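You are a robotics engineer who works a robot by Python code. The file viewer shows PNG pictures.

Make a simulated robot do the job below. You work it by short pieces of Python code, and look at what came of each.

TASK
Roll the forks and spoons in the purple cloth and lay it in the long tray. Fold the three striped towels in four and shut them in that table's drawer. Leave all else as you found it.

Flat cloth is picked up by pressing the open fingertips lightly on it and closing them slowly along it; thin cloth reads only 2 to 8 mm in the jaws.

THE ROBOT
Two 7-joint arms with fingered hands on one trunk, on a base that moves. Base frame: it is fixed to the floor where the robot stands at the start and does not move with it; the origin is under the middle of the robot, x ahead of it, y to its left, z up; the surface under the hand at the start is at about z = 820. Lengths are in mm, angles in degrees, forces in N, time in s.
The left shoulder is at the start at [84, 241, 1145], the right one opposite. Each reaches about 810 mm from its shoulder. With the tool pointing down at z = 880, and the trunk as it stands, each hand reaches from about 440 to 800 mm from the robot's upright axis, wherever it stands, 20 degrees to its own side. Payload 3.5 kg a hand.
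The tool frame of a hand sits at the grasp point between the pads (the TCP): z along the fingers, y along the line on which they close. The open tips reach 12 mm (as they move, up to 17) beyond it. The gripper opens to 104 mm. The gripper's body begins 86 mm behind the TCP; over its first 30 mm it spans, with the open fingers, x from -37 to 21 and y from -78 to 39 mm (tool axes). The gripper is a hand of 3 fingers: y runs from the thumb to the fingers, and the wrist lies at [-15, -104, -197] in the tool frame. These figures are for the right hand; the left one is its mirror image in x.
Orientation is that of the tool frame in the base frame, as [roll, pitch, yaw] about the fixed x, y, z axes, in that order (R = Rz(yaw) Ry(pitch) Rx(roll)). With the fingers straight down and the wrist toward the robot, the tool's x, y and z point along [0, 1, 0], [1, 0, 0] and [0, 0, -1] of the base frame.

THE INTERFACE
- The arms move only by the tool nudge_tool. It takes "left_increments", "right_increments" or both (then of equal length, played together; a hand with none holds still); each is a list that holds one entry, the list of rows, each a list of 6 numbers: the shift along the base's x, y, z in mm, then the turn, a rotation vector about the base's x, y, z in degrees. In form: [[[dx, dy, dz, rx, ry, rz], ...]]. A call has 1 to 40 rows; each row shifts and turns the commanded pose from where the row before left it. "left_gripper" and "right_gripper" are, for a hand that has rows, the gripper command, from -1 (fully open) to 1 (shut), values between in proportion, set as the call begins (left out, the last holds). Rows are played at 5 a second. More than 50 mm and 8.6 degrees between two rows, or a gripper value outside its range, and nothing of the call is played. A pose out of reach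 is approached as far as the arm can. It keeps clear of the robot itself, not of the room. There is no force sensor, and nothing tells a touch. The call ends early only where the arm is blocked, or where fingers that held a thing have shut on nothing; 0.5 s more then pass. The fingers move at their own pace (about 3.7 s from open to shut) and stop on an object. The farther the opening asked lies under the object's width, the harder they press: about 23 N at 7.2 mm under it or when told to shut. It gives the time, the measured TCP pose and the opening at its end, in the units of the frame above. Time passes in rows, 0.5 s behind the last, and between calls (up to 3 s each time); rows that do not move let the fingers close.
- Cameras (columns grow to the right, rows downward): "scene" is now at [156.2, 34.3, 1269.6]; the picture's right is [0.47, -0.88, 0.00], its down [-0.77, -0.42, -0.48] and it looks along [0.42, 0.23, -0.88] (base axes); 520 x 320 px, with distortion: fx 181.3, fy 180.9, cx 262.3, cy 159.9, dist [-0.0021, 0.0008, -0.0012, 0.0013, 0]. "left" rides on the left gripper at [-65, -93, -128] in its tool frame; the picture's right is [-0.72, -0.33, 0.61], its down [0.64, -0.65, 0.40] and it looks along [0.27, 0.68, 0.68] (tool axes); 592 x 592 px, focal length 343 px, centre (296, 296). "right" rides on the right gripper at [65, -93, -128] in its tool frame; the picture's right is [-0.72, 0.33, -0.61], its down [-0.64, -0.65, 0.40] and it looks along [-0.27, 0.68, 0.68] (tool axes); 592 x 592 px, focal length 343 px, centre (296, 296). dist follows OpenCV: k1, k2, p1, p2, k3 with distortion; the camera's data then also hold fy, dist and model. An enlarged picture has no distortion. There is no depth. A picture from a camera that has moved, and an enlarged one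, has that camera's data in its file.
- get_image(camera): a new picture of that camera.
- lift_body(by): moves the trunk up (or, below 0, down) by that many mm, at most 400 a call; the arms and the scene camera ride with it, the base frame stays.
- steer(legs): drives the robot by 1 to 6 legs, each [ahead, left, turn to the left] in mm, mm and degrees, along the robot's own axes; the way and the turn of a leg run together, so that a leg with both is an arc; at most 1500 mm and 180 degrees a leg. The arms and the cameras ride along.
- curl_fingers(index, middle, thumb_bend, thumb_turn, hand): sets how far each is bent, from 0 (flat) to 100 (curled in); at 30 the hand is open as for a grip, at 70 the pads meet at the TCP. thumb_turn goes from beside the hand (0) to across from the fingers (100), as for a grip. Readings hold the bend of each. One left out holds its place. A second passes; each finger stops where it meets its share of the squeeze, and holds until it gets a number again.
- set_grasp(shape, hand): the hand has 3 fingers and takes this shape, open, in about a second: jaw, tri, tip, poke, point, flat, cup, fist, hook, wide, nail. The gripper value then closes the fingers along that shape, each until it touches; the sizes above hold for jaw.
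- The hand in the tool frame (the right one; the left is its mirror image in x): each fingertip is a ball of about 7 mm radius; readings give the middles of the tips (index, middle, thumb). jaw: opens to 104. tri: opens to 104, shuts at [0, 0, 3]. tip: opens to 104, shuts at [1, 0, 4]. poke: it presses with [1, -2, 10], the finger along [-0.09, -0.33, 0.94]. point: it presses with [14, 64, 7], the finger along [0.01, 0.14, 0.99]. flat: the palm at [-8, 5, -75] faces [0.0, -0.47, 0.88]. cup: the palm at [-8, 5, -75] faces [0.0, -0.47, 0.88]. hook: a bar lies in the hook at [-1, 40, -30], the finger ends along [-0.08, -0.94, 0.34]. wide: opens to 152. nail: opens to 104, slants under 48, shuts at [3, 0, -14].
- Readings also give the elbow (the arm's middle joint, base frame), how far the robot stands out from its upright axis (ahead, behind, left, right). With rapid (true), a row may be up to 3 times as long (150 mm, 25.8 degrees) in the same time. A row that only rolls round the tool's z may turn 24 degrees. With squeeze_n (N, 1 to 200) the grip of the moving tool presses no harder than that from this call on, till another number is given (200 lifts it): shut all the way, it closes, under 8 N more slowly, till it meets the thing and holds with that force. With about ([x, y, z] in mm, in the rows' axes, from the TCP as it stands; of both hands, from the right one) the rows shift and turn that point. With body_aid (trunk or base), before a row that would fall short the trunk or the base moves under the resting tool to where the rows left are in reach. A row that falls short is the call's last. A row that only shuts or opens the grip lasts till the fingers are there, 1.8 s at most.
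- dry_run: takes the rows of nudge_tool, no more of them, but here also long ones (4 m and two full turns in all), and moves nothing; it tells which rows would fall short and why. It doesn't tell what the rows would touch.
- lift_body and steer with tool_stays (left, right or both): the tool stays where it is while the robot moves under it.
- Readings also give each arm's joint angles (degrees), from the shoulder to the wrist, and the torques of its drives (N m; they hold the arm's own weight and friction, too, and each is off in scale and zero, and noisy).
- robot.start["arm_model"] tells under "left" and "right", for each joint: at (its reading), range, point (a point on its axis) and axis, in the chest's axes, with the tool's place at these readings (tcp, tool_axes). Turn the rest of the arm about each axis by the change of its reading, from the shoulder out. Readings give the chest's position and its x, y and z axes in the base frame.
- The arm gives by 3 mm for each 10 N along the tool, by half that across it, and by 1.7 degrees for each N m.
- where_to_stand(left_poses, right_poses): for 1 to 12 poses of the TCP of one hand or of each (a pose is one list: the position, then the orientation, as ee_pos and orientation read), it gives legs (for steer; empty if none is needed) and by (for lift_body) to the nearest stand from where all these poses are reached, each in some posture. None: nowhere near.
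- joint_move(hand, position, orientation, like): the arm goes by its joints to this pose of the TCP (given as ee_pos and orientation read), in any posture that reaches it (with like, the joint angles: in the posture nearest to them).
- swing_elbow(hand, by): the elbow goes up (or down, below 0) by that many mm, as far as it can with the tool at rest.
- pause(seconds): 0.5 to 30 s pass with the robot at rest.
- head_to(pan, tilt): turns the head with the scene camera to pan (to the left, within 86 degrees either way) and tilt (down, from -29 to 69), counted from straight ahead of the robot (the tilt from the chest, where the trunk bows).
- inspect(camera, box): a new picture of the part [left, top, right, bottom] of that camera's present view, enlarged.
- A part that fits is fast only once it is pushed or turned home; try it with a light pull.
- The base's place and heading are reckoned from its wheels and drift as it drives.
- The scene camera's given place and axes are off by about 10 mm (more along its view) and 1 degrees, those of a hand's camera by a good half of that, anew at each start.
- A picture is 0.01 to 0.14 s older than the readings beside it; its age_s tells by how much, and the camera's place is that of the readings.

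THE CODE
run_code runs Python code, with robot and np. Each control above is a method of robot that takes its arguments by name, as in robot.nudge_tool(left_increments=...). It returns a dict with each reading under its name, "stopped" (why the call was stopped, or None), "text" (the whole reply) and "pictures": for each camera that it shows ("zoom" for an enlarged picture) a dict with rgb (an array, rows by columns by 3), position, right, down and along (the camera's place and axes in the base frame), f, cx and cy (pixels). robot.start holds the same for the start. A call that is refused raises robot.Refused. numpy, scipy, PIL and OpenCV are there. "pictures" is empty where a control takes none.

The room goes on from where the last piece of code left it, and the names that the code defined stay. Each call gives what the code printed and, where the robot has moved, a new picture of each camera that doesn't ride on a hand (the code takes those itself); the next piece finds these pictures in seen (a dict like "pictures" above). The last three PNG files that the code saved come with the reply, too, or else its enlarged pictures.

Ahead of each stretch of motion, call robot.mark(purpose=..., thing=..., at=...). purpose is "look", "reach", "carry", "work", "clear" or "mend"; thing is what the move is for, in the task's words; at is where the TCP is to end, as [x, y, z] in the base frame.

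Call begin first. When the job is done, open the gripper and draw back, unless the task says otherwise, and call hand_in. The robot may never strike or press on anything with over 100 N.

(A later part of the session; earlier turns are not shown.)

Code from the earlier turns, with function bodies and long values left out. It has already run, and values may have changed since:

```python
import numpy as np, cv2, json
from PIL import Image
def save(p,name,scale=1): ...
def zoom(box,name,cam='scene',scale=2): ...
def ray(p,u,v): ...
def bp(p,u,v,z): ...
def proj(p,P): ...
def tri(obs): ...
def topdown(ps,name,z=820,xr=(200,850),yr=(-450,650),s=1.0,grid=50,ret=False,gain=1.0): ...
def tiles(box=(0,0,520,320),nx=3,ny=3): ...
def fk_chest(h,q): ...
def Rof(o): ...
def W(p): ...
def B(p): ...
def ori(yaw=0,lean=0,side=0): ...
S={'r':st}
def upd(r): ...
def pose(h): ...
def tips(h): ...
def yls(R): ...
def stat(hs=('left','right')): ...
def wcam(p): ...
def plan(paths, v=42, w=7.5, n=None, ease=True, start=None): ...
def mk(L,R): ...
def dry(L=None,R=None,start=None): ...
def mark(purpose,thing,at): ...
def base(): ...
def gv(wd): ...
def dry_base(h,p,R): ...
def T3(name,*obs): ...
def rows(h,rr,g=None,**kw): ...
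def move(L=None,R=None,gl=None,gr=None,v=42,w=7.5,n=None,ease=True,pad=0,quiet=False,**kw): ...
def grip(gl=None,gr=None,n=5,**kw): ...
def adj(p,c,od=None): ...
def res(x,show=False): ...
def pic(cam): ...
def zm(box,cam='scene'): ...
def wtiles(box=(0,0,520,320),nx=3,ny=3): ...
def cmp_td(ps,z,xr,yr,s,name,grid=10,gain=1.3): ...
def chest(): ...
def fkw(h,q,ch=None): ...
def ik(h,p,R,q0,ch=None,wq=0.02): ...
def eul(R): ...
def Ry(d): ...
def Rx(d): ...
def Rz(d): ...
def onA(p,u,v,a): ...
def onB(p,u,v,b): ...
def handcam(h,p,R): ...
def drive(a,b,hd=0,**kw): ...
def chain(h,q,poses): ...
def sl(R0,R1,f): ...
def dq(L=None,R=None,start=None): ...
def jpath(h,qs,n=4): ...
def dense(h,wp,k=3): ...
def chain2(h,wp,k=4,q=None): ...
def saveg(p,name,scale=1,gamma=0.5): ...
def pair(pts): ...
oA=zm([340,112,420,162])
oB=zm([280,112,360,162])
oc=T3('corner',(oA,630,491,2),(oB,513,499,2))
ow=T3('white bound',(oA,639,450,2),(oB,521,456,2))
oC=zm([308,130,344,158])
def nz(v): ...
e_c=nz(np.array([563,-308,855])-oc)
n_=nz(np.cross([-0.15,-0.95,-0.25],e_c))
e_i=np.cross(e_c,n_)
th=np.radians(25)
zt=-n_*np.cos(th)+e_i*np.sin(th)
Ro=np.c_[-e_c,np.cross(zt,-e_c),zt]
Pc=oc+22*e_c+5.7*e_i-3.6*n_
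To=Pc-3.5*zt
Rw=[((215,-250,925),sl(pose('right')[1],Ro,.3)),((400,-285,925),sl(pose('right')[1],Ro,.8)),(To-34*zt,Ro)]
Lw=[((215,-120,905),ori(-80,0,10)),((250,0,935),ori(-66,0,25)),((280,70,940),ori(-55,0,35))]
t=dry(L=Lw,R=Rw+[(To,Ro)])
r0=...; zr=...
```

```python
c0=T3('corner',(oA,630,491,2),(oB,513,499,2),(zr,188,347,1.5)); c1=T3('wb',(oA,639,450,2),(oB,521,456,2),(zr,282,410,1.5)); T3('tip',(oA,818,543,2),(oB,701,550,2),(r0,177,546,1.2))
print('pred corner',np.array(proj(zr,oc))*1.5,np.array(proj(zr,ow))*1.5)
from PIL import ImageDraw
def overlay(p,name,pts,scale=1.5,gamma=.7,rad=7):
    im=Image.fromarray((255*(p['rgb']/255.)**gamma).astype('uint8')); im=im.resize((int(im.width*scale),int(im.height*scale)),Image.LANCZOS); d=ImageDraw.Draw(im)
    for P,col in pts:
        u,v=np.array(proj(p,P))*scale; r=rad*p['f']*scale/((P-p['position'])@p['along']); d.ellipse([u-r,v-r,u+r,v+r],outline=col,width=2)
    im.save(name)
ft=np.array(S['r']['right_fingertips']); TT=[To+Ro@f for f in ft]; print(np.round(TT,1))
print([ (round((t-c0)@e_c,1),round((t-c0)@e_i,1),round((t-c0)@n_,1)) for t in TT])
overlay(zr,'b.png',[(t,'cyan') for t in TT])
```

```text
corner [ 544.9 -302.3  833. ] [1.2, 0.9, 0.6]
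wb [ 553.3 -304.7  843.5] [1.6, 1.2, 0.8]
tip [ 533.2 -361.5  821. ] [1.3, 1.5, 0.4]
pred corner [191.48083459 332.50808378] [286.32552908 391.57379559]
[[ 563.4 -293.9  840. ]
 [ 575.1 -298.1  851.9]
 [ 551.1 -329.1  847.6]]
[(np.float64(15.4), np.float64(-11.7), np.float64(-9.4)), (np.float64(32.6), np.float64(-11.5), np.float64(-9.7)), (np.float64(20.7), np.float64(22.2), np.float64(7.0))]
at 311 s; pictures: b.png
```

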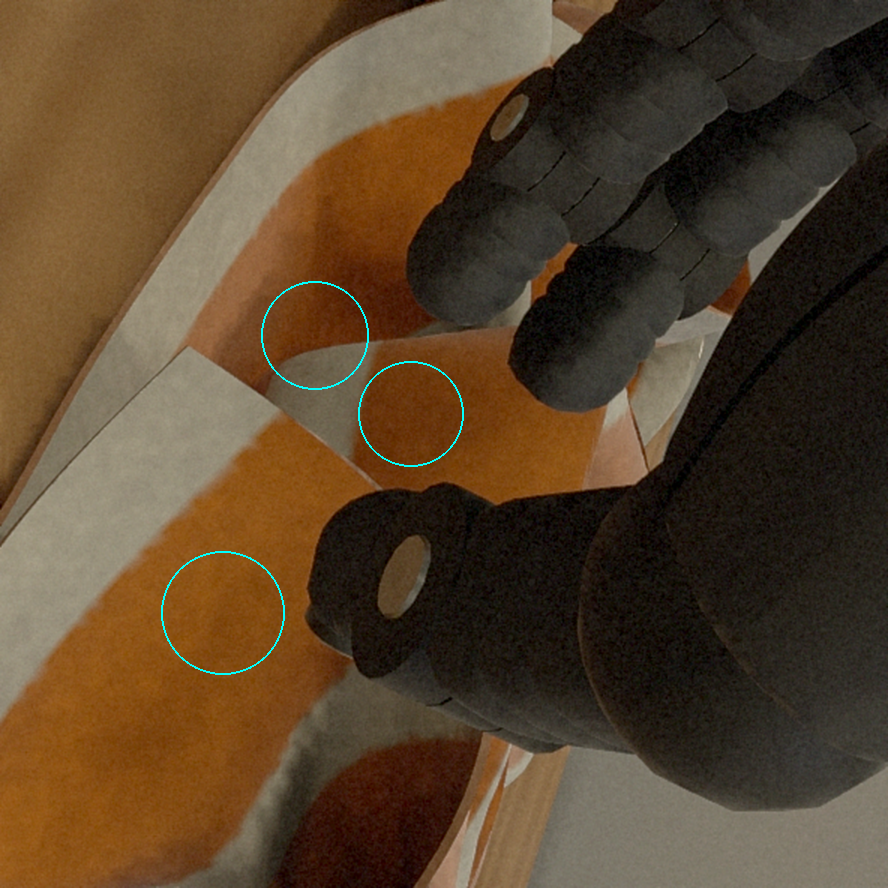

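```python
To2=To-3*e_c-2.5*n_+2*e_i+np.array([-0.5,0.8,-0.8])
mark('reach','orange striped towel, corner',To2)
move(R=[(To2,Ro)],v=14)
zr=zm([190,270,390,470],'right'); saveg(zr,'a.png',1.2,.7)
grip(gr=1,n=2,squeeze_n=23); print(S['r']['right_fingertips'],S['r']['right_gripper_width'])
zr=zm([190,270,390,470],'right'); saveg(zr,'b.png',1.2,.7)
```

```text
t 312.0 stopped None
right [ 557.1 -311.4  843.2] [ 65.5  -5.3 -45.2] w 22.0 q [74.5, 23.7, -62.9, 49.1, 59.3, -34.2, -60.1] elbow [ 135. -417. 1034.] tau [15.38, 2.07, 4.87, 3.13, -0.08, 0.52, 0.04]
[[6.4, 4.5, 5.1], [-9.1, 2.3, 4.1], [1.5, -8.0, 3.8]] 0.0
at 314 s; pictures: scene, a.png, b.png
```

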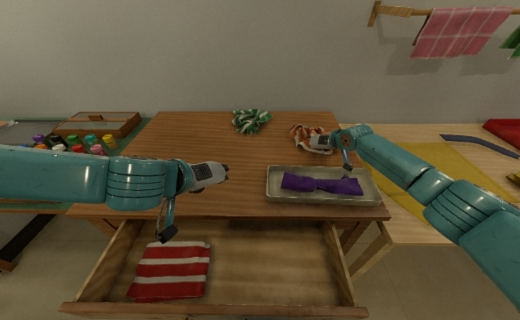

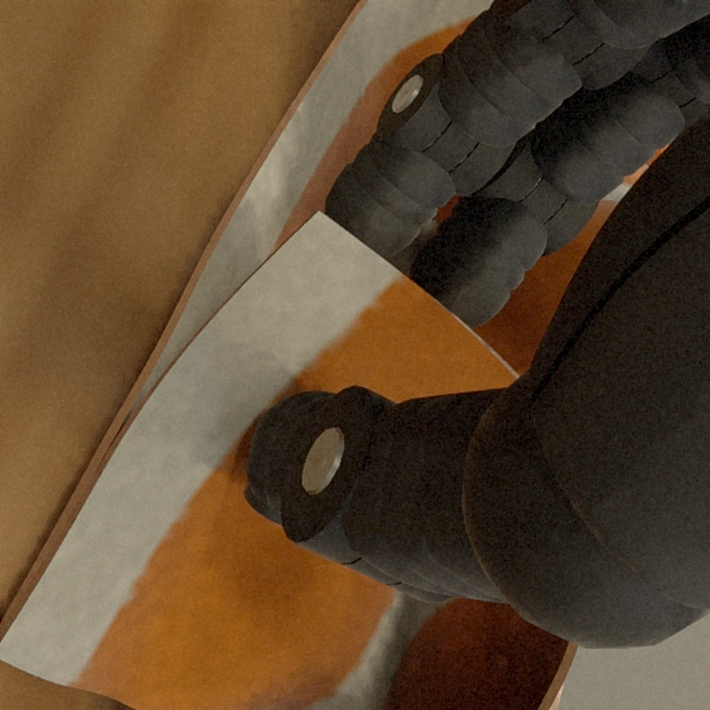

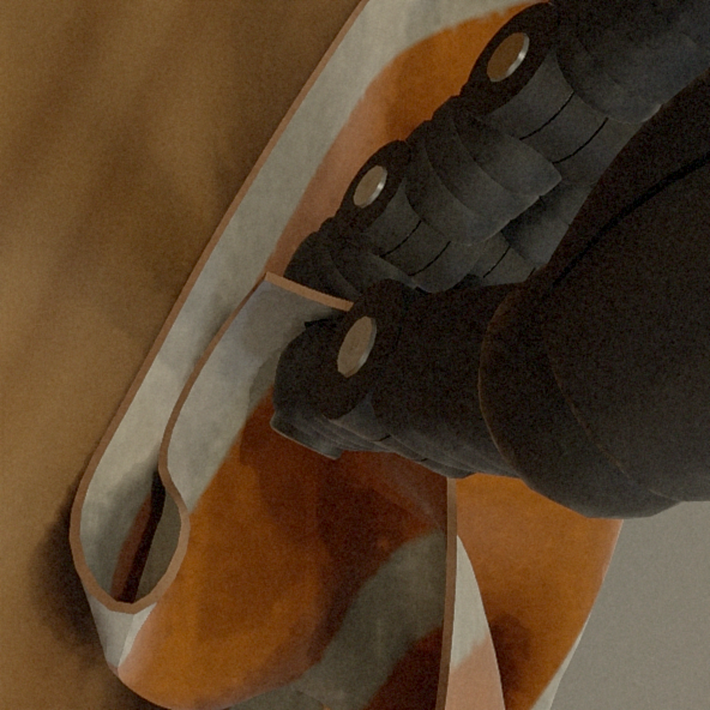

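```python
Rw=[((548,-308,930),ori(65,-5,-42)),((528,-295,1090),ori(58,0,-36)),((508,-275,1250),ori(50,5,-32))]
chain2('right',Rw,2)
t=dry(R=Rw)
if 'every row' in t:
    mark('carry','orange striped towel, lifted by a corner',Rw[-1][0])
    move(R=Rw,v=30); print(S['r']['right_fingertips'])
    save(pic('scene'),'a.png',2); saveg(pic('left'),'b.png',1.2,.8)
```

```text
[ 548. -308.  930.] [ 65.  -5. -42.] q [ 82.  28. -62.  59.  60. -48. -53.] err 0.0 el [ 140. -438. 1071.] wr [ 400. -339. 1095.]
[ 528. -295. 1090.] [ 58.  -0. -36.] q [ 97.  27. -58.  62.  63. -66. -40.] err 0.0 el [ 152. -435. 1147.] wr [ 385. -329. 1258.]
[ 508. -275. 1250.] [ 50.   5. -32.] q [117.  16. -55.  43.  64. -78. -35.] err 0.0 el [ 149. -382. 1249.] wr [ 361. -307. 1415.]
every row is in reach
right fingertips at the last pose, as now bent (base frame): [[556.0, -149.0, 1243.0], [566.0, -157.0, 1252.0], [554.0, -162.0, 1246.0]]
t 317.4 stopped None
right [ 507.4 -275.2 1249.9] [ 50.1   4.7 -32.2] w 0.0 q [117.6, 16.5, -55.7, 43.5, 64.3, -77.8, -35.3] elbow [ 149. -383. 1249.] tau [15.33, 0.56, 3.84, 2.46, -0.17, 0.67, 0.07]
[[6.4, 4.5, 5.1], [-9.1, 2.3, 4.1], [1.5, -8.0, 3.8]]
at 318 s; pictures: scene, a.png, b.png
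```

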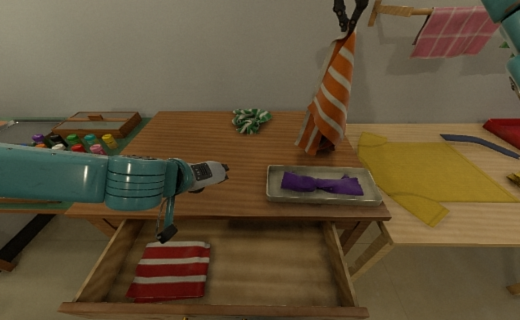

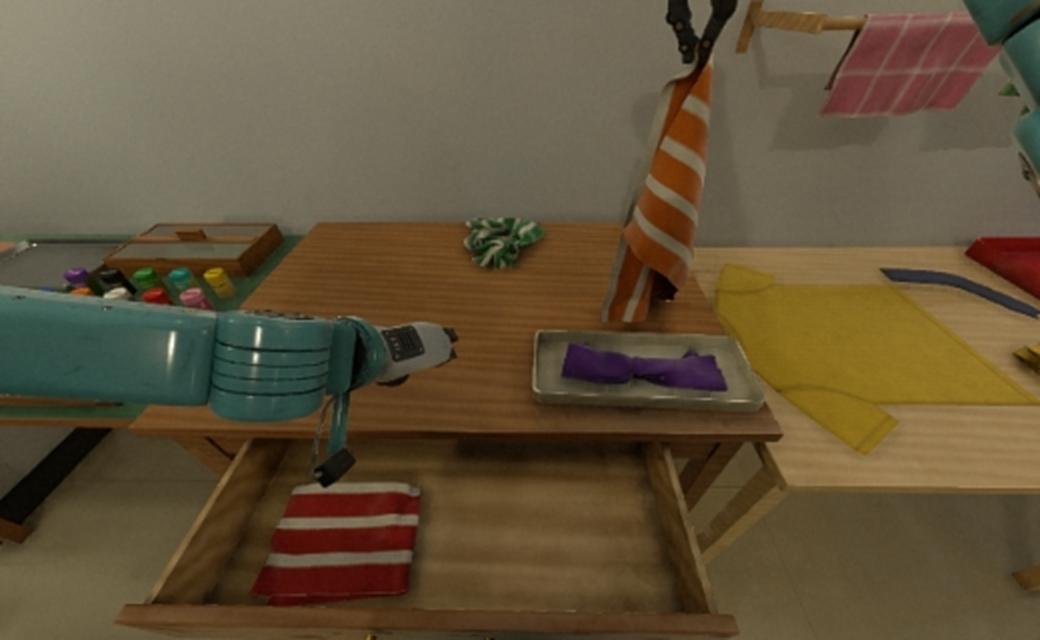

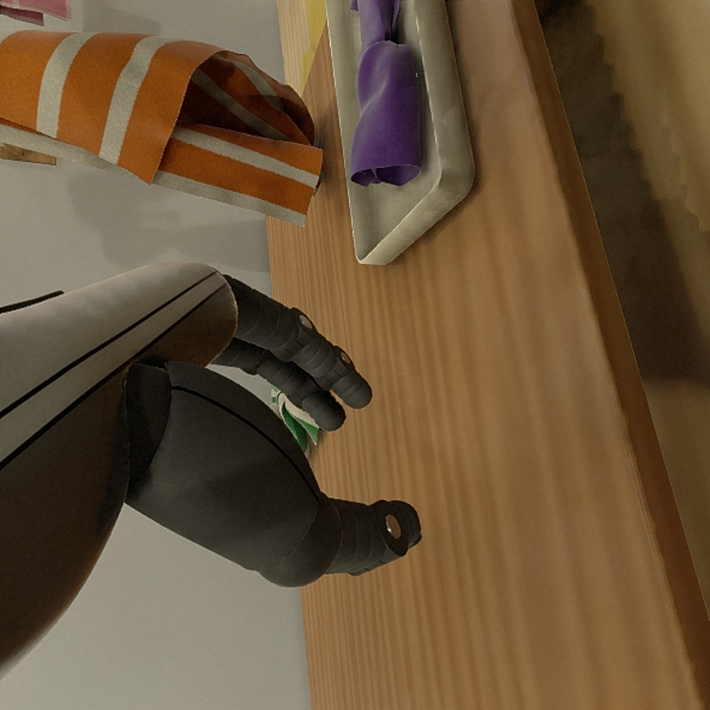

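```python
mark('carry','orange striped towel, to the clear part of the table',[410,110,1283])
drive(-216,170,0); stat()
Rw=[((470,45,1268),ori(45,7,-28)),((415,110,1283),ori(40,8,-22))]
chain2('right',Rw,2)
t=dry(R=Rw)
if 'every row' in t:
    move(R=Rw,v=20); print(S['r']['right_fingertips'])
    save(pic('scene'),'a.png',2); saveg(pic('left'),'b.png',1.2,.8)
```

```text
base [-2.155e+02  1.749e+02  2.000e-01] None
t 320.1 stopped None
left [278.3 323.4 939.7] [-55.4  -0.   34.7] w 40.9 q [112.3, 47.0, -111.3, 133.6, 36.3, -63.1, 37.1] elbow [  85.  618. 1182.] tau [9.89, -0.68, 8.21, 0.61, -0.76, 0.04, 0.03]
right [ 503.7  -23.3 1250.1] [ 49.7   5.  -32. ] w 0.0 q [117.5, 16.6, -55.6, 43.5, 64.4, -77.6, -35.3] elbow [ 144. -129. 1248.] tau [15.61, 0.03, 4.31, 2.12, -0.12, 0.56, 0.02]
[ 470.   45. 1268.] [ 45.   7. -28.] q [119.  13. -57.  51.  62. -82. -18.] err 0.0 el [ 144. -107. 1258.] wr [ 325.   12. 1435.]
[ 415.  110. 1283.] [ 40.   8. -22.] q [121.   9. -56.  59.  61. -90.  -0.] err 0.0 el [ 142.  -87. 1269.] wr [ 277.   73. 1455.]
every row is in reach
right fingertips at the last pose, as now bent (base frame): [[380.0, 205.0, 1276.0], [390.0, 195.0, 1283.0], [377.0, 192.0, 1278.0]]
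t 322.7 stopped None
right [ 415.1  109.8 1283. ] [ 40.2   7.9 -21.9] w 0.0 q [120.8, 8.2, -54.6, 58.7, 60.2, -90.9, -0.8] elbow [ 143.  -85. 1267.] tau [14.26, 1.32, 4.62, 0.55, -0.25, 0.53, 0.02]
[[6.4, 4.5, 5.1], [-9.1, 2.3, 4.1], [1.5, -8.0, 3.8]]
at 323 s; pictures: scene, a.png, b.png
```

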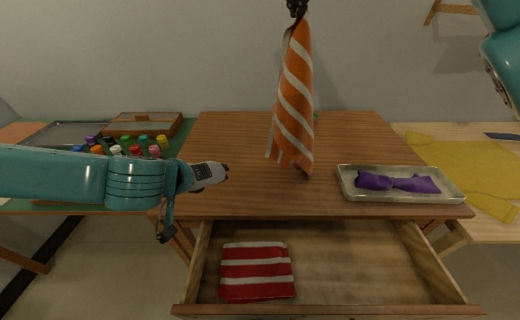

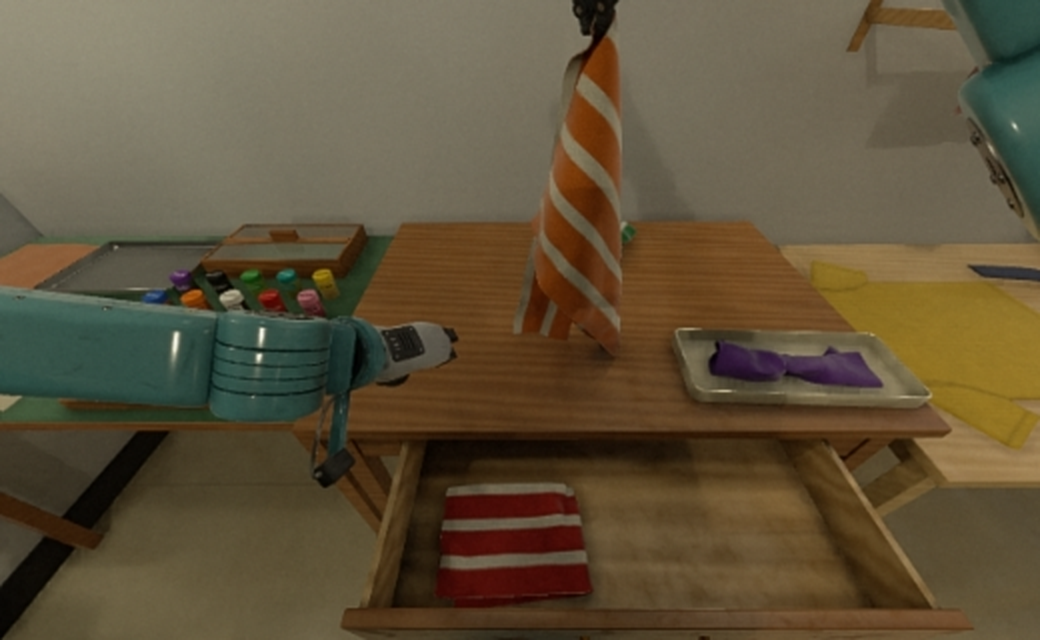

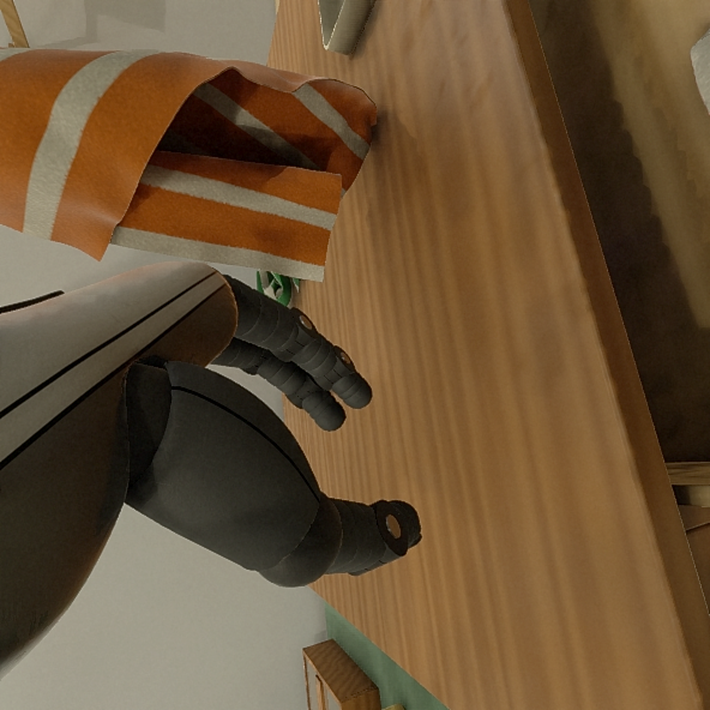

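```python
zs=zm([235,110,335,185]); zl=zm([80,100,320,340],'left'); saveg(zs,'a.png',2,.8); saveg(zl,'b.png',1.5,.8)
```

```text
at 326 s; pictures: a.png, b.png
```

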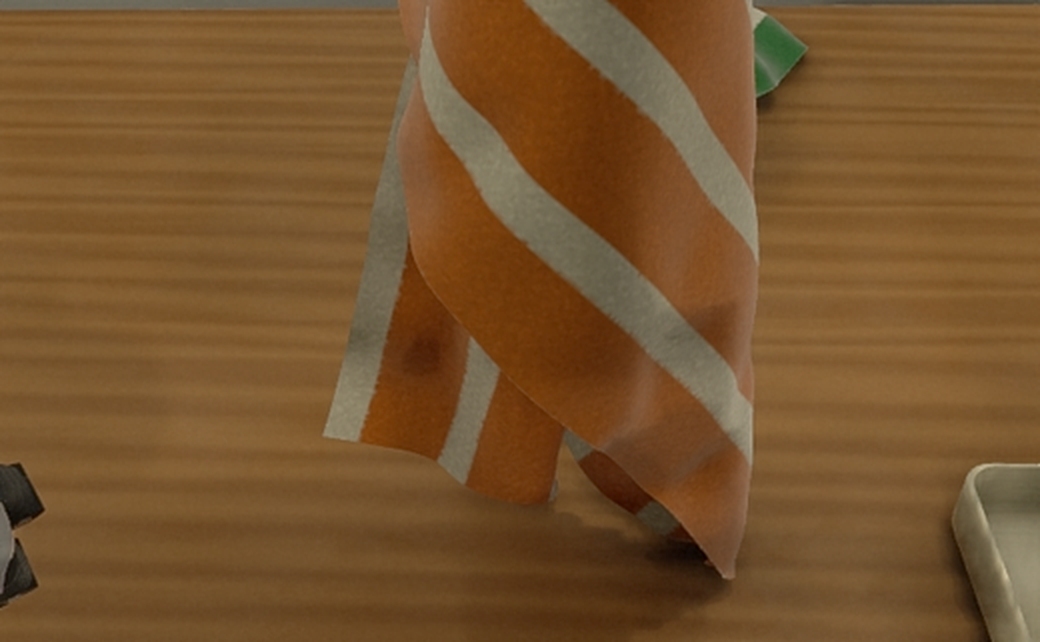

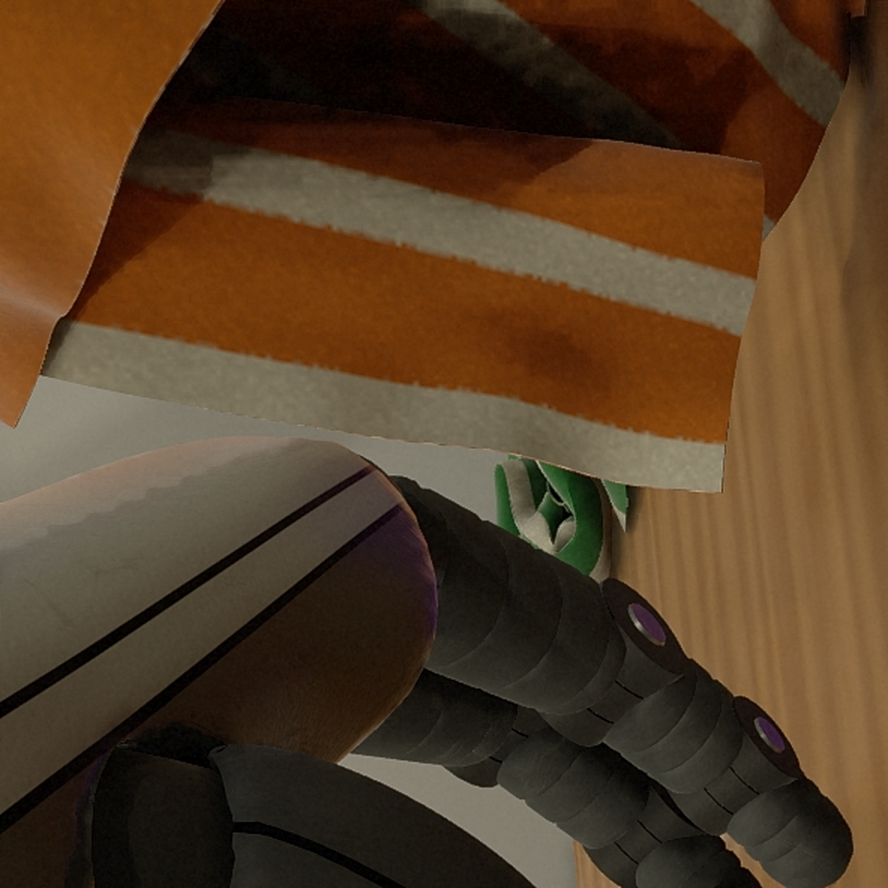

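```python
tip=T3('tip',(zs,323,436,2),(zl,722,492,1.5)); c1=T3('wb',(zs,360,441,2),(zl,724,445,1.5)); c2=T3('w2a',(zs,438,460,2),(zl,742,337,1.5)); c3=T3('w2b',(zs,467,484,2),(zl,756,281,1.5))
def epi(pA,uvA,kA,pB,kB,zs_):
    for z in zs_:
        P=bp(pA,uvA[0]/kA,uvA[1]/kA,z); print(np.round(P,1),np.round(np.array(proj(pB,P))*kB))
epi(zs,(350,330),2,zl,1.5,range(915,960,5)); print(); epi(zs,(385,160),2,zl,1.5,range(970,1030,10))
print(); epi(zl,(15,427),1.5,zs,2,range(1000,1060,10))
```

```text
tip [423.  182.5 888.2] [0.4, 0.4]
wb [423.3 168.  885.5] [0.7, 0.7]
w2a [419.8 136.5 877.7] [0.2, 0.2]
w2b [408.2 125.8 876.1] [0.6, 0.6]
[456.1 171.4 915. ] [593. 500.]
[449.9 171.4 920. ] [581. 491.]
[443.6 171.5 925. ] [568. 480.]
[437.4 171.6 930. ] [555. 470.]
[431.1 171.7 935. ] [541. 458.]
[424.8 171.8 940. ] [526. 447.]
[418.6 171.8 945. ] [511. 435.]
[412.3 171.9 950. ] [495. 422.]
[406.1 172.  955. ] [478. 408.]

[494.7 157.4 970. ] [379. 504.]
[479. 158. 980.] [347. 481.]
[463.2 158.6 990. ] [311. 456.]
[ 447.5  159.2 1000. ] [272. 429.]
[ 431.7  159.8 1010. ] [228. 398.]
[ 416.   160.4 1020. ] [178. 363.]

[  75.7  351.5 1000. ] [-614. 1272.]
[ 141.3  318.2 1010. ] [-334.  917.]
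[ 207.   284.9 1020. ] [-118.  643.]
[ 272.6  251.5 1030. ] [ 54. 425.]
[ 338.2  218.2 1040. ] [194. 248.]
[ 403.9  184.9 1050. ] [311. 100.]
at 326 s; pictures: none, as the robot has not moved
```

```python
ec=nz(c2-tip); eu=nz(np.array([425,172,940])-tip)
P=tip+16*ec+19*eu; Rp=ori(-6,0,-60); T=P-3.5*Rp[:,2]; z=Rp[:,2]; print(P,T)
Lw=[((360,290,950),sl(pose('left')[1],Rp,.55)),(T-52*z,Rp),(T,Rp)]
chain2('left',Lw,3)
t=dry(L=Lw)
if 'every row' in t:
    mark('reach','orange striped towel, second corner',T)
    move(L=Lw,gl=gv(36),v=36,w=8)
    zl=zm([200,250,400,450],'left'); saveg(zl,'b.png',1.3,.7); save(pic('scene'),'a.png',2)
```

```text
[422.62661345 163.15857005 903.26744258] [422.94344852 166.17305434 905.01744258]
[360. 290. 950.] [-28.  11. -18.] q [102.  48. -99. 102.  80. -32.  35.] err 0.0 el [  84.  622. 1149.] wr [ 273.  420. 1110.]
[428. 211. 931.] [ -6.  -0. -60.] q [ 80.  33. -81.  75. 112. -22.  30.] err 0.0 el [ 115.  558. 1056.] wr [ 342.  399. 1017.]
[423. 166. 905.] [ -6.  -0. -60.] q [ 80.  27. -86.  72. 108. -16.  34.] err 0.0 el [ 127.  529. 1049.] wr [338. 354. 991.]
every row is in reach
left fingertips at the last pose, as now bent (base frame): [[406.0, 253.0, 908.0], [405.0, 261.0, 893.0], [347.0, 249.0, 903.0]]
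t 331.5 stopped None
left [422.9 166.4 904.8] [ -6.1  -0.  -60.1] w 36.0 q [81.9, 27.4, -89.6, 72.2, 114.1, -14.0, 30.7] elbow [ 130.  529. 1057.] tau [13.92, -0.17, 8.57, 2.51, 0.03, 0.55, -0.01]
at 332 s; pictures: scene, b.png, a.png
```

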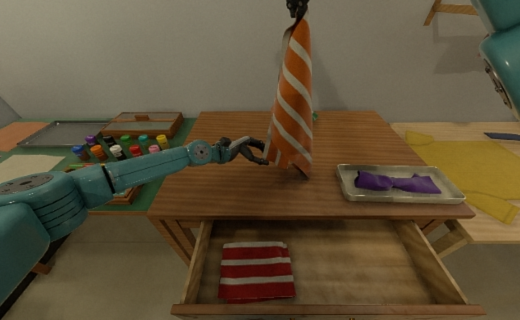

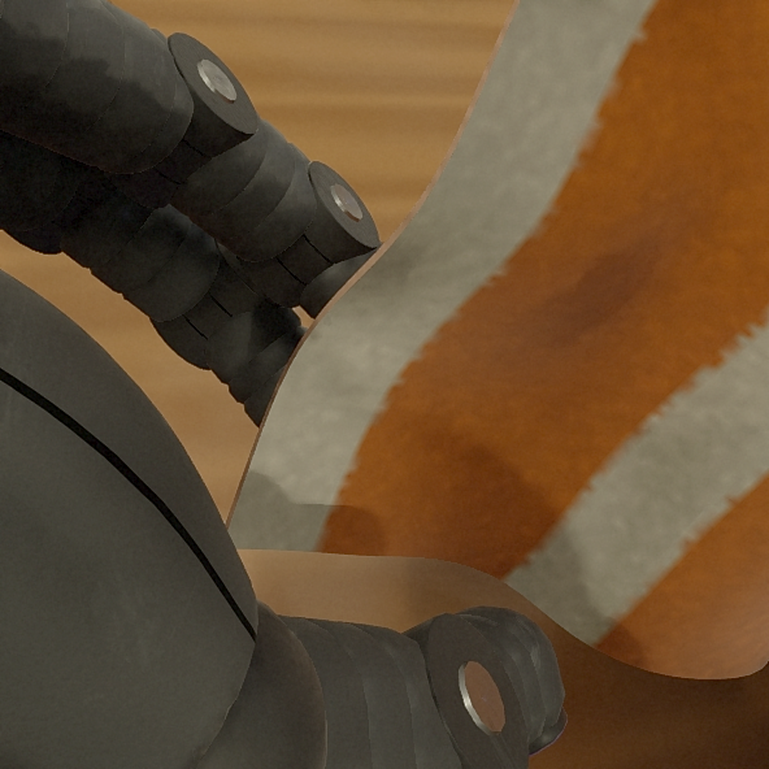

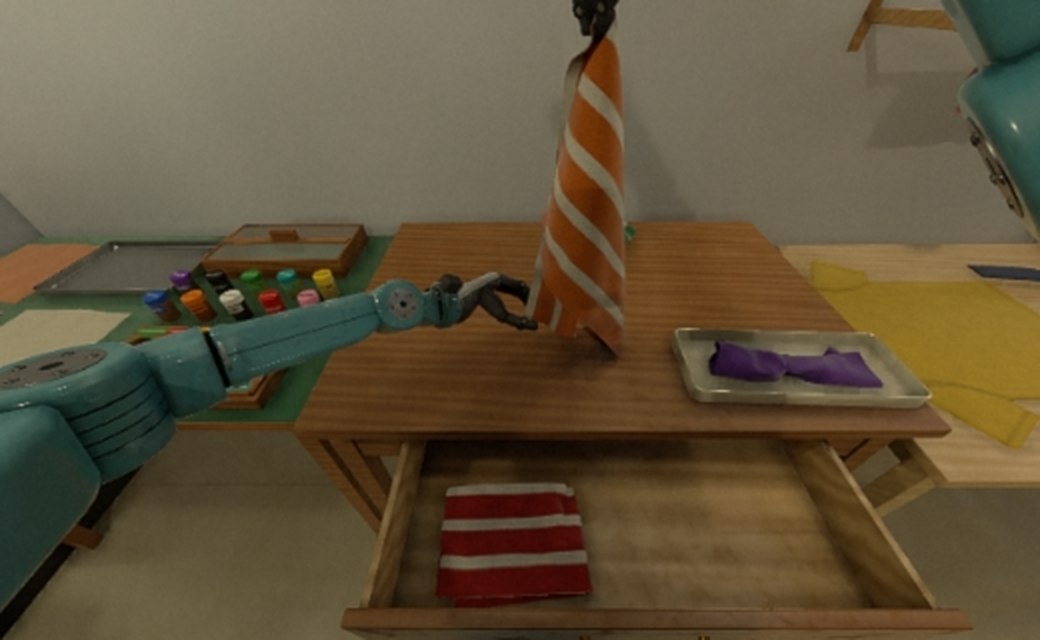

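```python
grip(gl=1,n=2,squeeze_n=23); print(S['r']['left_fingertips'])
RL0=pose('left')[1]; RR0=pose('right')[1]
RL1=ori(-8,14,-10); RR1=ori(8,8,48)
pR=[(405,85,1268),(388,40,1228),(374,5,1182),(365,-10,1150)]
pL=[(410,215,932),(390,292,985),(374,345,1070),(365,360,1150)]
fs=[.2,.5,.8,1]
Lp=[(p,sl(RL0,RL1,f)) for p,f in zip(pL,fs)]; Rq=[(p,sl(RR0,RR1,f)) for p,f in zip(pR,fs)]
print([round(np.linalg.norm(np.array(a)-b)) for a,b in zip(pL,pR)])
chain2('left',Lp,2); chain2('right',Rq,2)
t=dry(L=Lp,R=Rq)
if 'every row' in t and S['r']['left_fingertips'][2][1]<-5:
    mark('work','orange striped towel, spread between the hands',pL[-1])
    move(L=Lp,R=Rq,v=28,w=7)
    print(S['r']['left_fingertips'],S['r']['right_fingertips'])
    save(pic('scene'),'a.png',2); saveg(pic('left'),'b.png',1.2,.8); saveg(pic('right'),'c.png',1.2,.8)
```

```text
[[-5.3, 2.7, 4.9], [10.6, 1.3, 4.3], [1.3, -9.3, 3.0]]
[360, 350, 358, 370]
[410. 215. 932.] [ -6.   3. -50.] q [ 107.   33. -120.   86.  110.   -3.   49.] err 0.0 el [ 130.  558. 1161.] wr [ 316.  386. 1042.]
[390. 292. 985.] [ -6.   7. -35.] q [ 116.   46. -116.  100.   75.  -21.   72.] err 0.0 el [  84.  616. 1195.] wr [ 280.  429. 1123.]
[ 374.  345. 1070.] [ -7.  11. -20.] q [ 132.   52. -116.  107.   79.  -38.   63.] err 0.0 el [  45.  637. 1243.] wr [ 246.  443. 1226.]
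[ 365.  360. 1150.] [ -8.  14. -10.] q [ 142.   50. -113.  105.   85.  -51.   56.] err 0.0 el [  30.  628. 1282.] wr [ 226.  429. 1311.]
[ 405.   85. 1268.] [34. 11. -8.] q [115.  15. -49.  66.  64. -92.   9.] err 0.0 el [ 148. -124. 1240.] wr [ 282.   17. 1442.]
[ 388.   40. 1228.] [24. 13. 13.] q [102.  28. -39.  80.  71. -90.  23.] err 0.0 el [ 141. -189. 1176.] wr [ 281.  -73. 1388.]
[ 374.    5. 1182.] [14. 11. 34.] q [ 85.  37. -29.  90.  79. -83.  35.] err 0.0 el [ 113. -237. 1105.] wr [ 276. -147. 1313.]
[ 365.  -10. 1150.] [ 8.  8. 48.] q [ 72.  42. -21.  96.  83. -76.  42.] err 0.0 el [  84. -258. 1059.] wr [ 268. -182. 1255.]
every row is in reach
left fingertips at the last pose, as now bent (base frame): [[279.0, 425.0, 1147.0], [281.0, 442.0, 1143.0], [272.0, 434.0, 1145.0]]
right fingertips at the last pose, as now bent (base frame): [[359.0, 80.0, 1152.0], [363.0, 69.0, 1141.0], [350.0, 71.0, 1147.0]]
t 339.3 stopped None
left [ 365.1  360.9 1149.6] [-8.  13.9 -9.8] w 0.0 q [95.3, 44.5, -50.2, 105.2, 63.9, -84.4, 46.2] elbow [  94.  611. 1144.] tau [11.51, 0.29, 7.95, 0.62, -0.7, 0.39, 0.03]
right [ 364.7  -10.5 1149.9] [ 8.2  7.9 47.8] w 0.0 q [72.8, 43.3, -23.7, 95.5, 84.8, -74.2, 41.8] elbow [  81. -263. 1064.] tau [12.03, 4.05, 5.32, 2.57, 0.08, 0.76, -0.07]
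[[-5.7, 1.1, 2.9], [10.6, 3.5, 6.4], [3.5, -4.8, 1.7]] [[6.8, 3.6, 4.4], [-9.1, 2.3, 4.1], [0.0, -8.4, 3.9]]
at 340 s; pictures: scene, a.png, b.png, c.png
```

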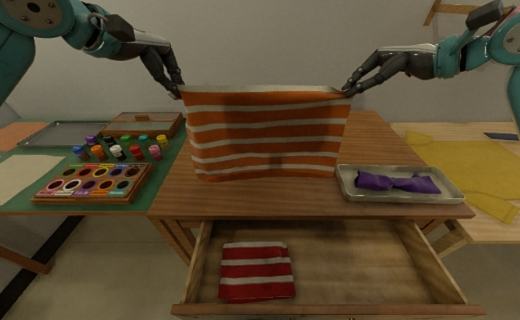

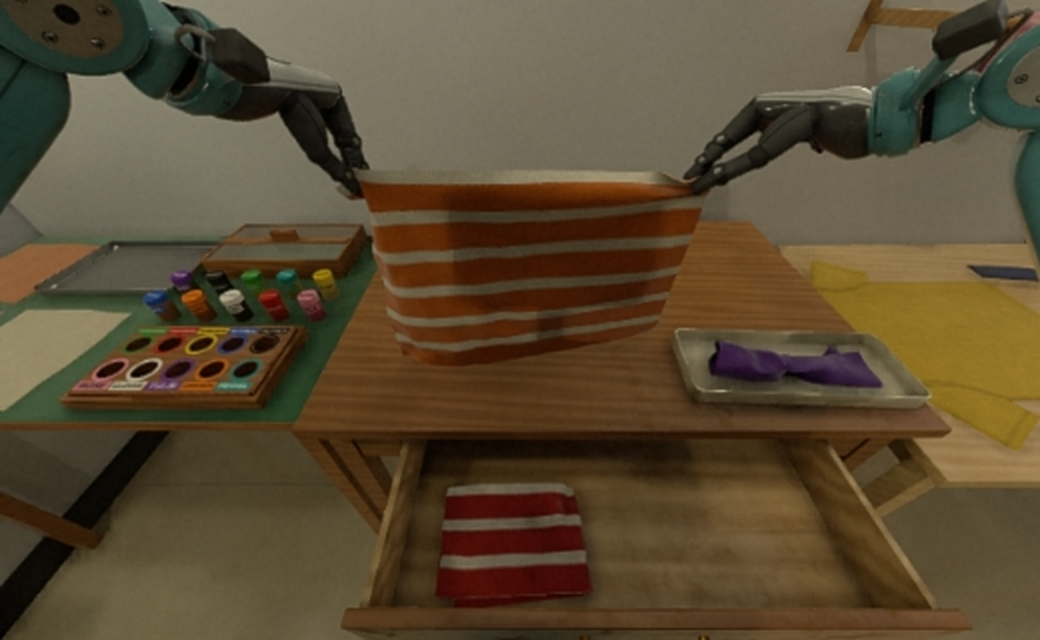

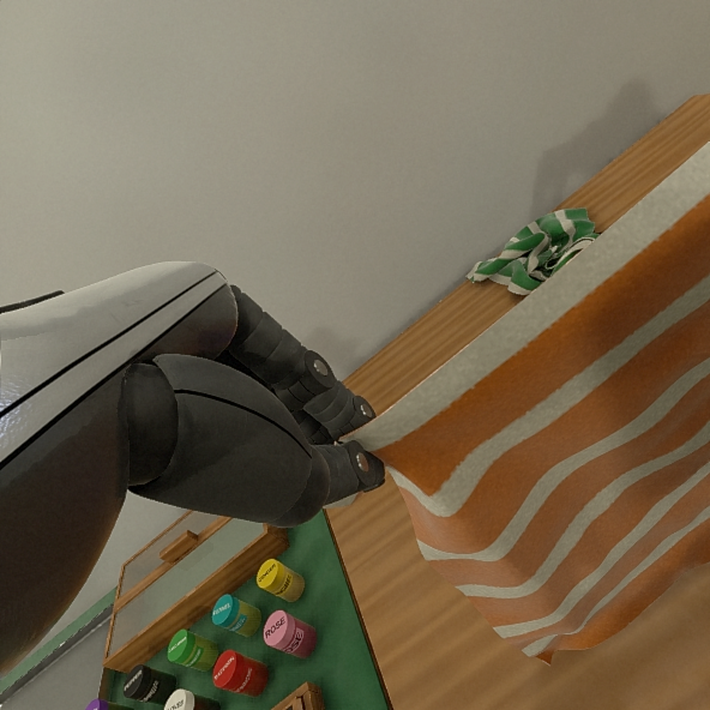

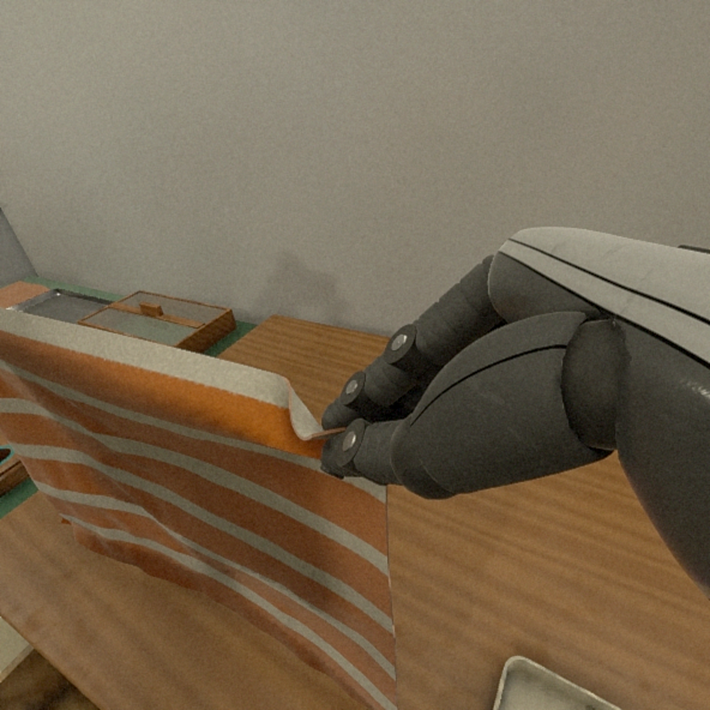

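```python
zl=zm([240,310,380,450],'left'); saveg(zl,'a.png',1.3,.6); z1=zm([160,72,200,112]); saveg(z1,'b.png',2,.6); zs=zm([160,70,380,200]); saveg(zs,'c.png',2,.8); l0=pic('left'); r0=pic('right')
```

```text
at 345 s; pictures: a.png, b.png, c.png
```

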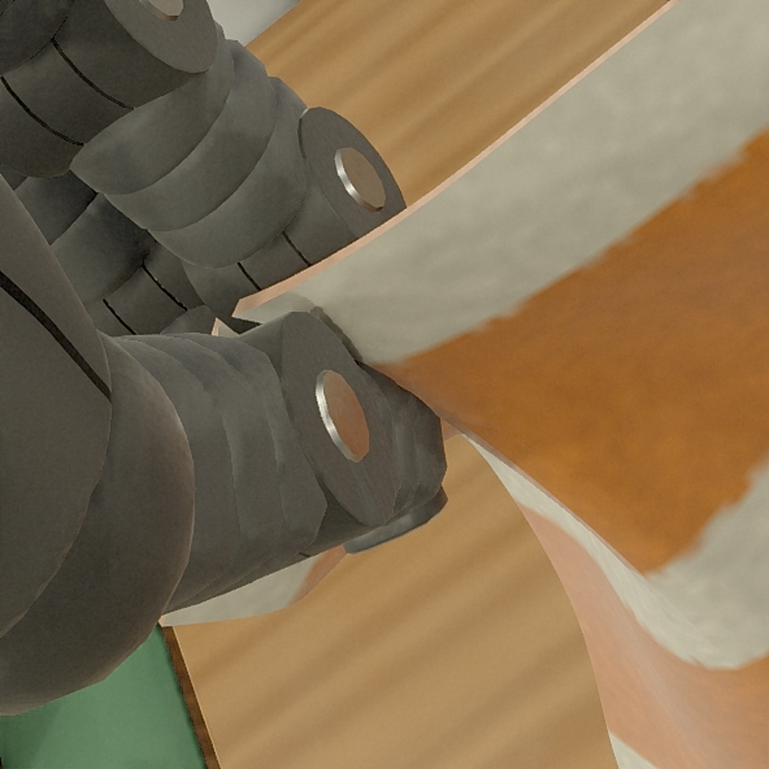

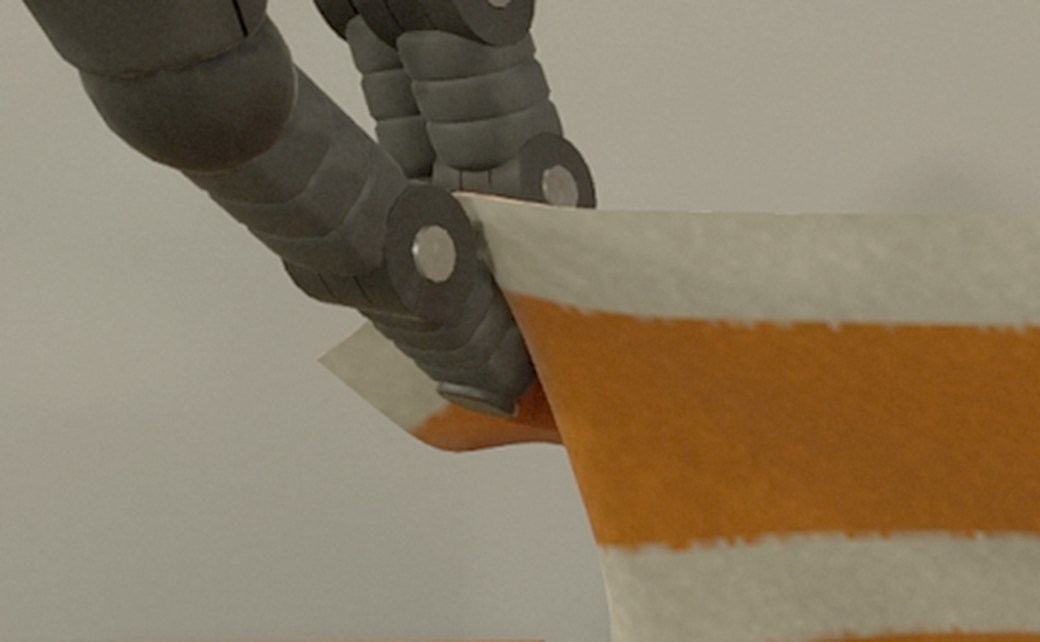

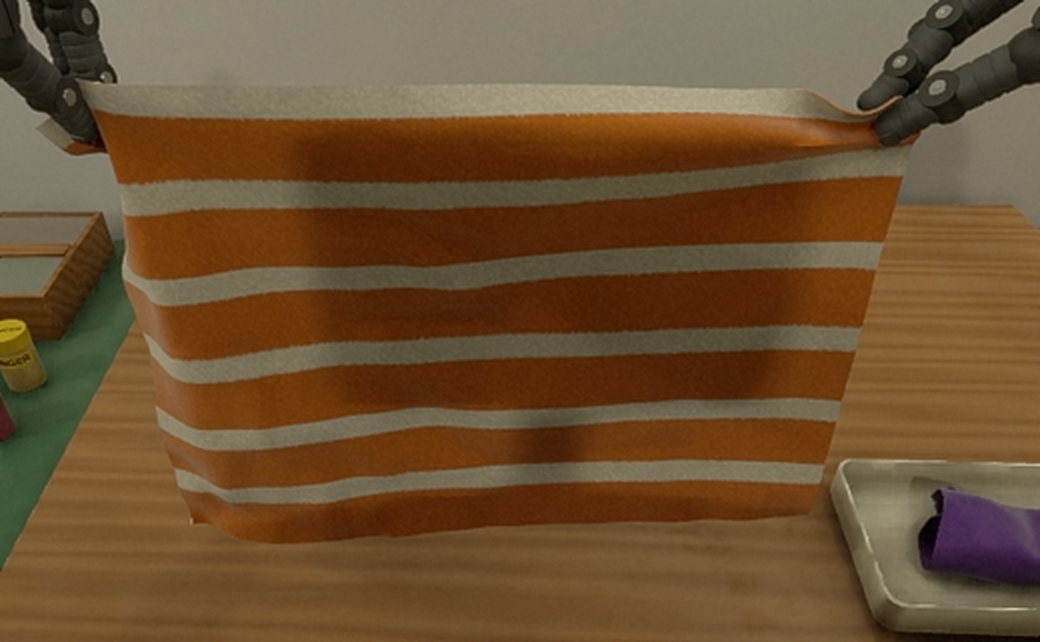

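```python
saveg(l0,'b.png',1.2,.8); saveg(r0,'c.png',1.2,.8)
print(np.round(onA(zs,812/2,514/2,372)),np.round(onA(zs,905/2,176/2,368)),np.round(onA(zs,190/2,522/2,385)), np.round(onA(z1,318/2,359/2,362)),np.round(onA(z1,475/2,195/2,362)))
bL,bR=362,-2
wp=[(300,1146),(250,1122),(238,1088)]
L1=[((a,bL,z),ori(-10,8,-12)) for (a,z) in wp]; R1=[((a,bR,z),ori(8,6,48)) for (a,z) in wp]
wp2=[(300,1064),(385,1012),(472,963)]
L2=[((a,bL,z),ori(-8,l,-10)) for (a,z),l in zip(wp2,(8,10,14))]
R2=[((a,bR,z),ori(8,l,48)) for (a,z),l in zip(wp2,(6,8,12))]
chain2('left',L1+L2,2); chain2('right',R1+R2,2)
t=dry(L=L1+L2,R=R1+R2)
```

```text
[372. -45. 868.] [ 368.  -27. 1116.] [385. 393. 847.] [ 362.  388. 1144.] [ 362.  360. 1166.]
[ 300.  362. 1146.] [-10.   8. -12.] q [ 95.  50. -47. 114.  74. -90.  51.] err 0.0 el [  75.  632. 1146.] wr [ 182.  439. 1319.]
[ 250.  362. 1122.] [-10.   8. -12.] q [ 91.  56. -45. 128.  76. -90.  58.] err 0.0 el [  48.  655. 1137.] wr [ 132.  439. 1295.]
[ 238.  362. 1088.] [-10.   8. -12.] q [ 86.  60. -45. 134.  73. -86.  61.] err 0.0 el [  31.  666. 1123.] wr [ 120.  439. 1261.]
[ 300.  362. 1064.] [ -8.   8. -10.] q [ 85.  54. -51. 123.  64. -84.  56.] err 0.0 el [  57.  645. 1110.] wr [ 178.  429. 1239.]
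[ 385.  362. 1012.] [ -8.  10. -10.] q [ 80.  47. -56. 106.  55. -71.  47.] err 0.0 el [  77.  620. 1084.] wr [ 257.  430. 1183.]
[472. 362. 963.] [ -8.  14. -10.] q [ 78.  38. -59.  84.  51. -56.  37.] err 0.0 el [ 103.  580. 1063.] wr [ 333.  431. 1124.]
[ 300.   -2. 1146.] [ 8.  6. 48.] q [ 66.  50. -20. 112.  87. -74.  53.] err 0.0 el [  49. -291. 1056.] wr [ 207. -173. 1255.]
[ 250.   -2. 1122.] [ 8.  6. 48.] q [ 54.  57. -13. 125.  88. -70.  57.] err 0.0 el [   5. -316. 1044.] wr [ 157. -173. 1231.]
[ 238.   -2. 1088.] [ 8.  6. 48.] q [ 44.  59.  -9. 129.  87. -65.  56.] err 0.0 el [ -23. -323. 1030.] wr [ 145. -173. 1197.]
[ 300.   -2. 1064.] [ 8.  6. 48.] q [ 50.  51. -17. 116.  83. -66.  47.] err 0.0 el [  12. -296. 1013.] wr [ 207. -173. 1173.]
[ 385.   -2. 1012.] [ 8.  8. 48.] q [ 54.  41. -23.  94.  80. -61.  30.] err 0.0 el [  49. -254.  994.] wr [ 288. -174. 1117.]
[472.  -2. 963.] [ 8. 12. 48.] q [ 62.  28. -25.  65.  84. -56.   5.] err 0.0 el [  96. -197.  998.] wr [ 368. -175. 1059.]
every row is in reach
left fingertips at the last pose, as now bent (base frame): [[381.0, 450.0, 961.0], [385.0, 467.0, 957.0], [376.0, 460.0, 959.0]]
right fingertips at the last pose, as now bent (base frame): [[460.0, 111.0, 966.0], [466.0, 101.0, 955.0], [453.0, 103.0, 959.0]]
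at 348 s; pictures: scene, b.png, c.png
```

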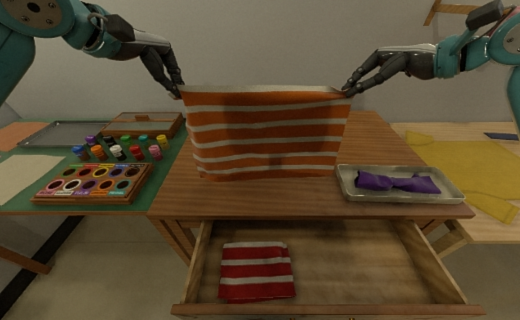

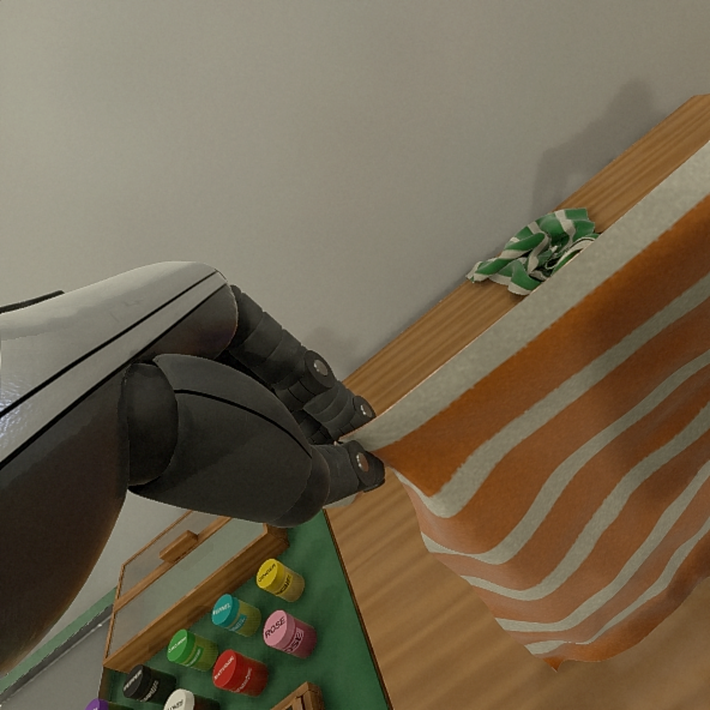

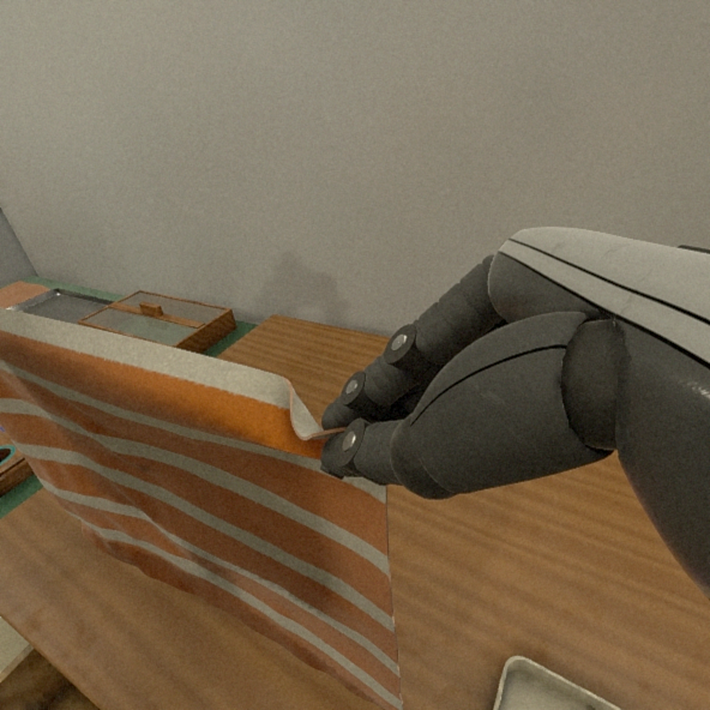

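```python
bL,bR=376,12
L1=[((a,bL,z),ori(-10,8,-12)) for (a,z) in wp]; R1=[((a,bR,z),ori(8,6,48)) for (a,z) in wp]
L2=[((a,bL,z),ori(-8,l,-10)) for (a,z),l in zip(wp2,(8,10,14))]
R2=[((a,bR,z),ori(8,l,48)) for (a,z),l in zip(wp2,(6,8,12))]
mark('work','orange striped towel, first fold',L2[-1][0])
move(L=L1,R=R1,v=20,pad=1,quiet=True)
move(L=L2,R=R2,v=24)
print(S['r']['left_fingertips'],S['r']['right_fingertips'])
zs=zm([160,110,370,235]); saveg(zs,'a.png',2,.8); l0=pic('left'); r0=pic('right'); saveg(l0,'b.png',1.2,.8); saveg(r0,'c.png',1.2,.8)
```

```text
t 353.9 stopped None
left [472.1 376.5 962.7] [-8.  13.8 -9.8] w 0.0 q [77.1, 38.6, -56.8, 83.5, 52.0, -56.3, 33.8] elbow [  99.  586. 1061.] tau [13.0, 2.7, 8.86, 3.51, -0.29, 0.52, 0.04]
right [472.   10.9 962.6] [ 8.  11.8 48. ] w 0.0 q [62.4, 28.1, -27.5, 65.7, 83.6, -54.7, 7.1] elbow [  97. -195.  998.] tau [14.81, 2.66, 4.95, 4.4, 0.5, 0.37, -0.04]
[[-5.7, 1.1, 2.9], [10.6, 3.5, 6.4], [3.5, -4.8, 1.7]] [[6.8, 3.6, 4.4], [-9.1, 2.3, 4.1], [0.0, -8.4, 3.9]]
at 354 s; pictures: scene, a.png, b.png, c.png
```

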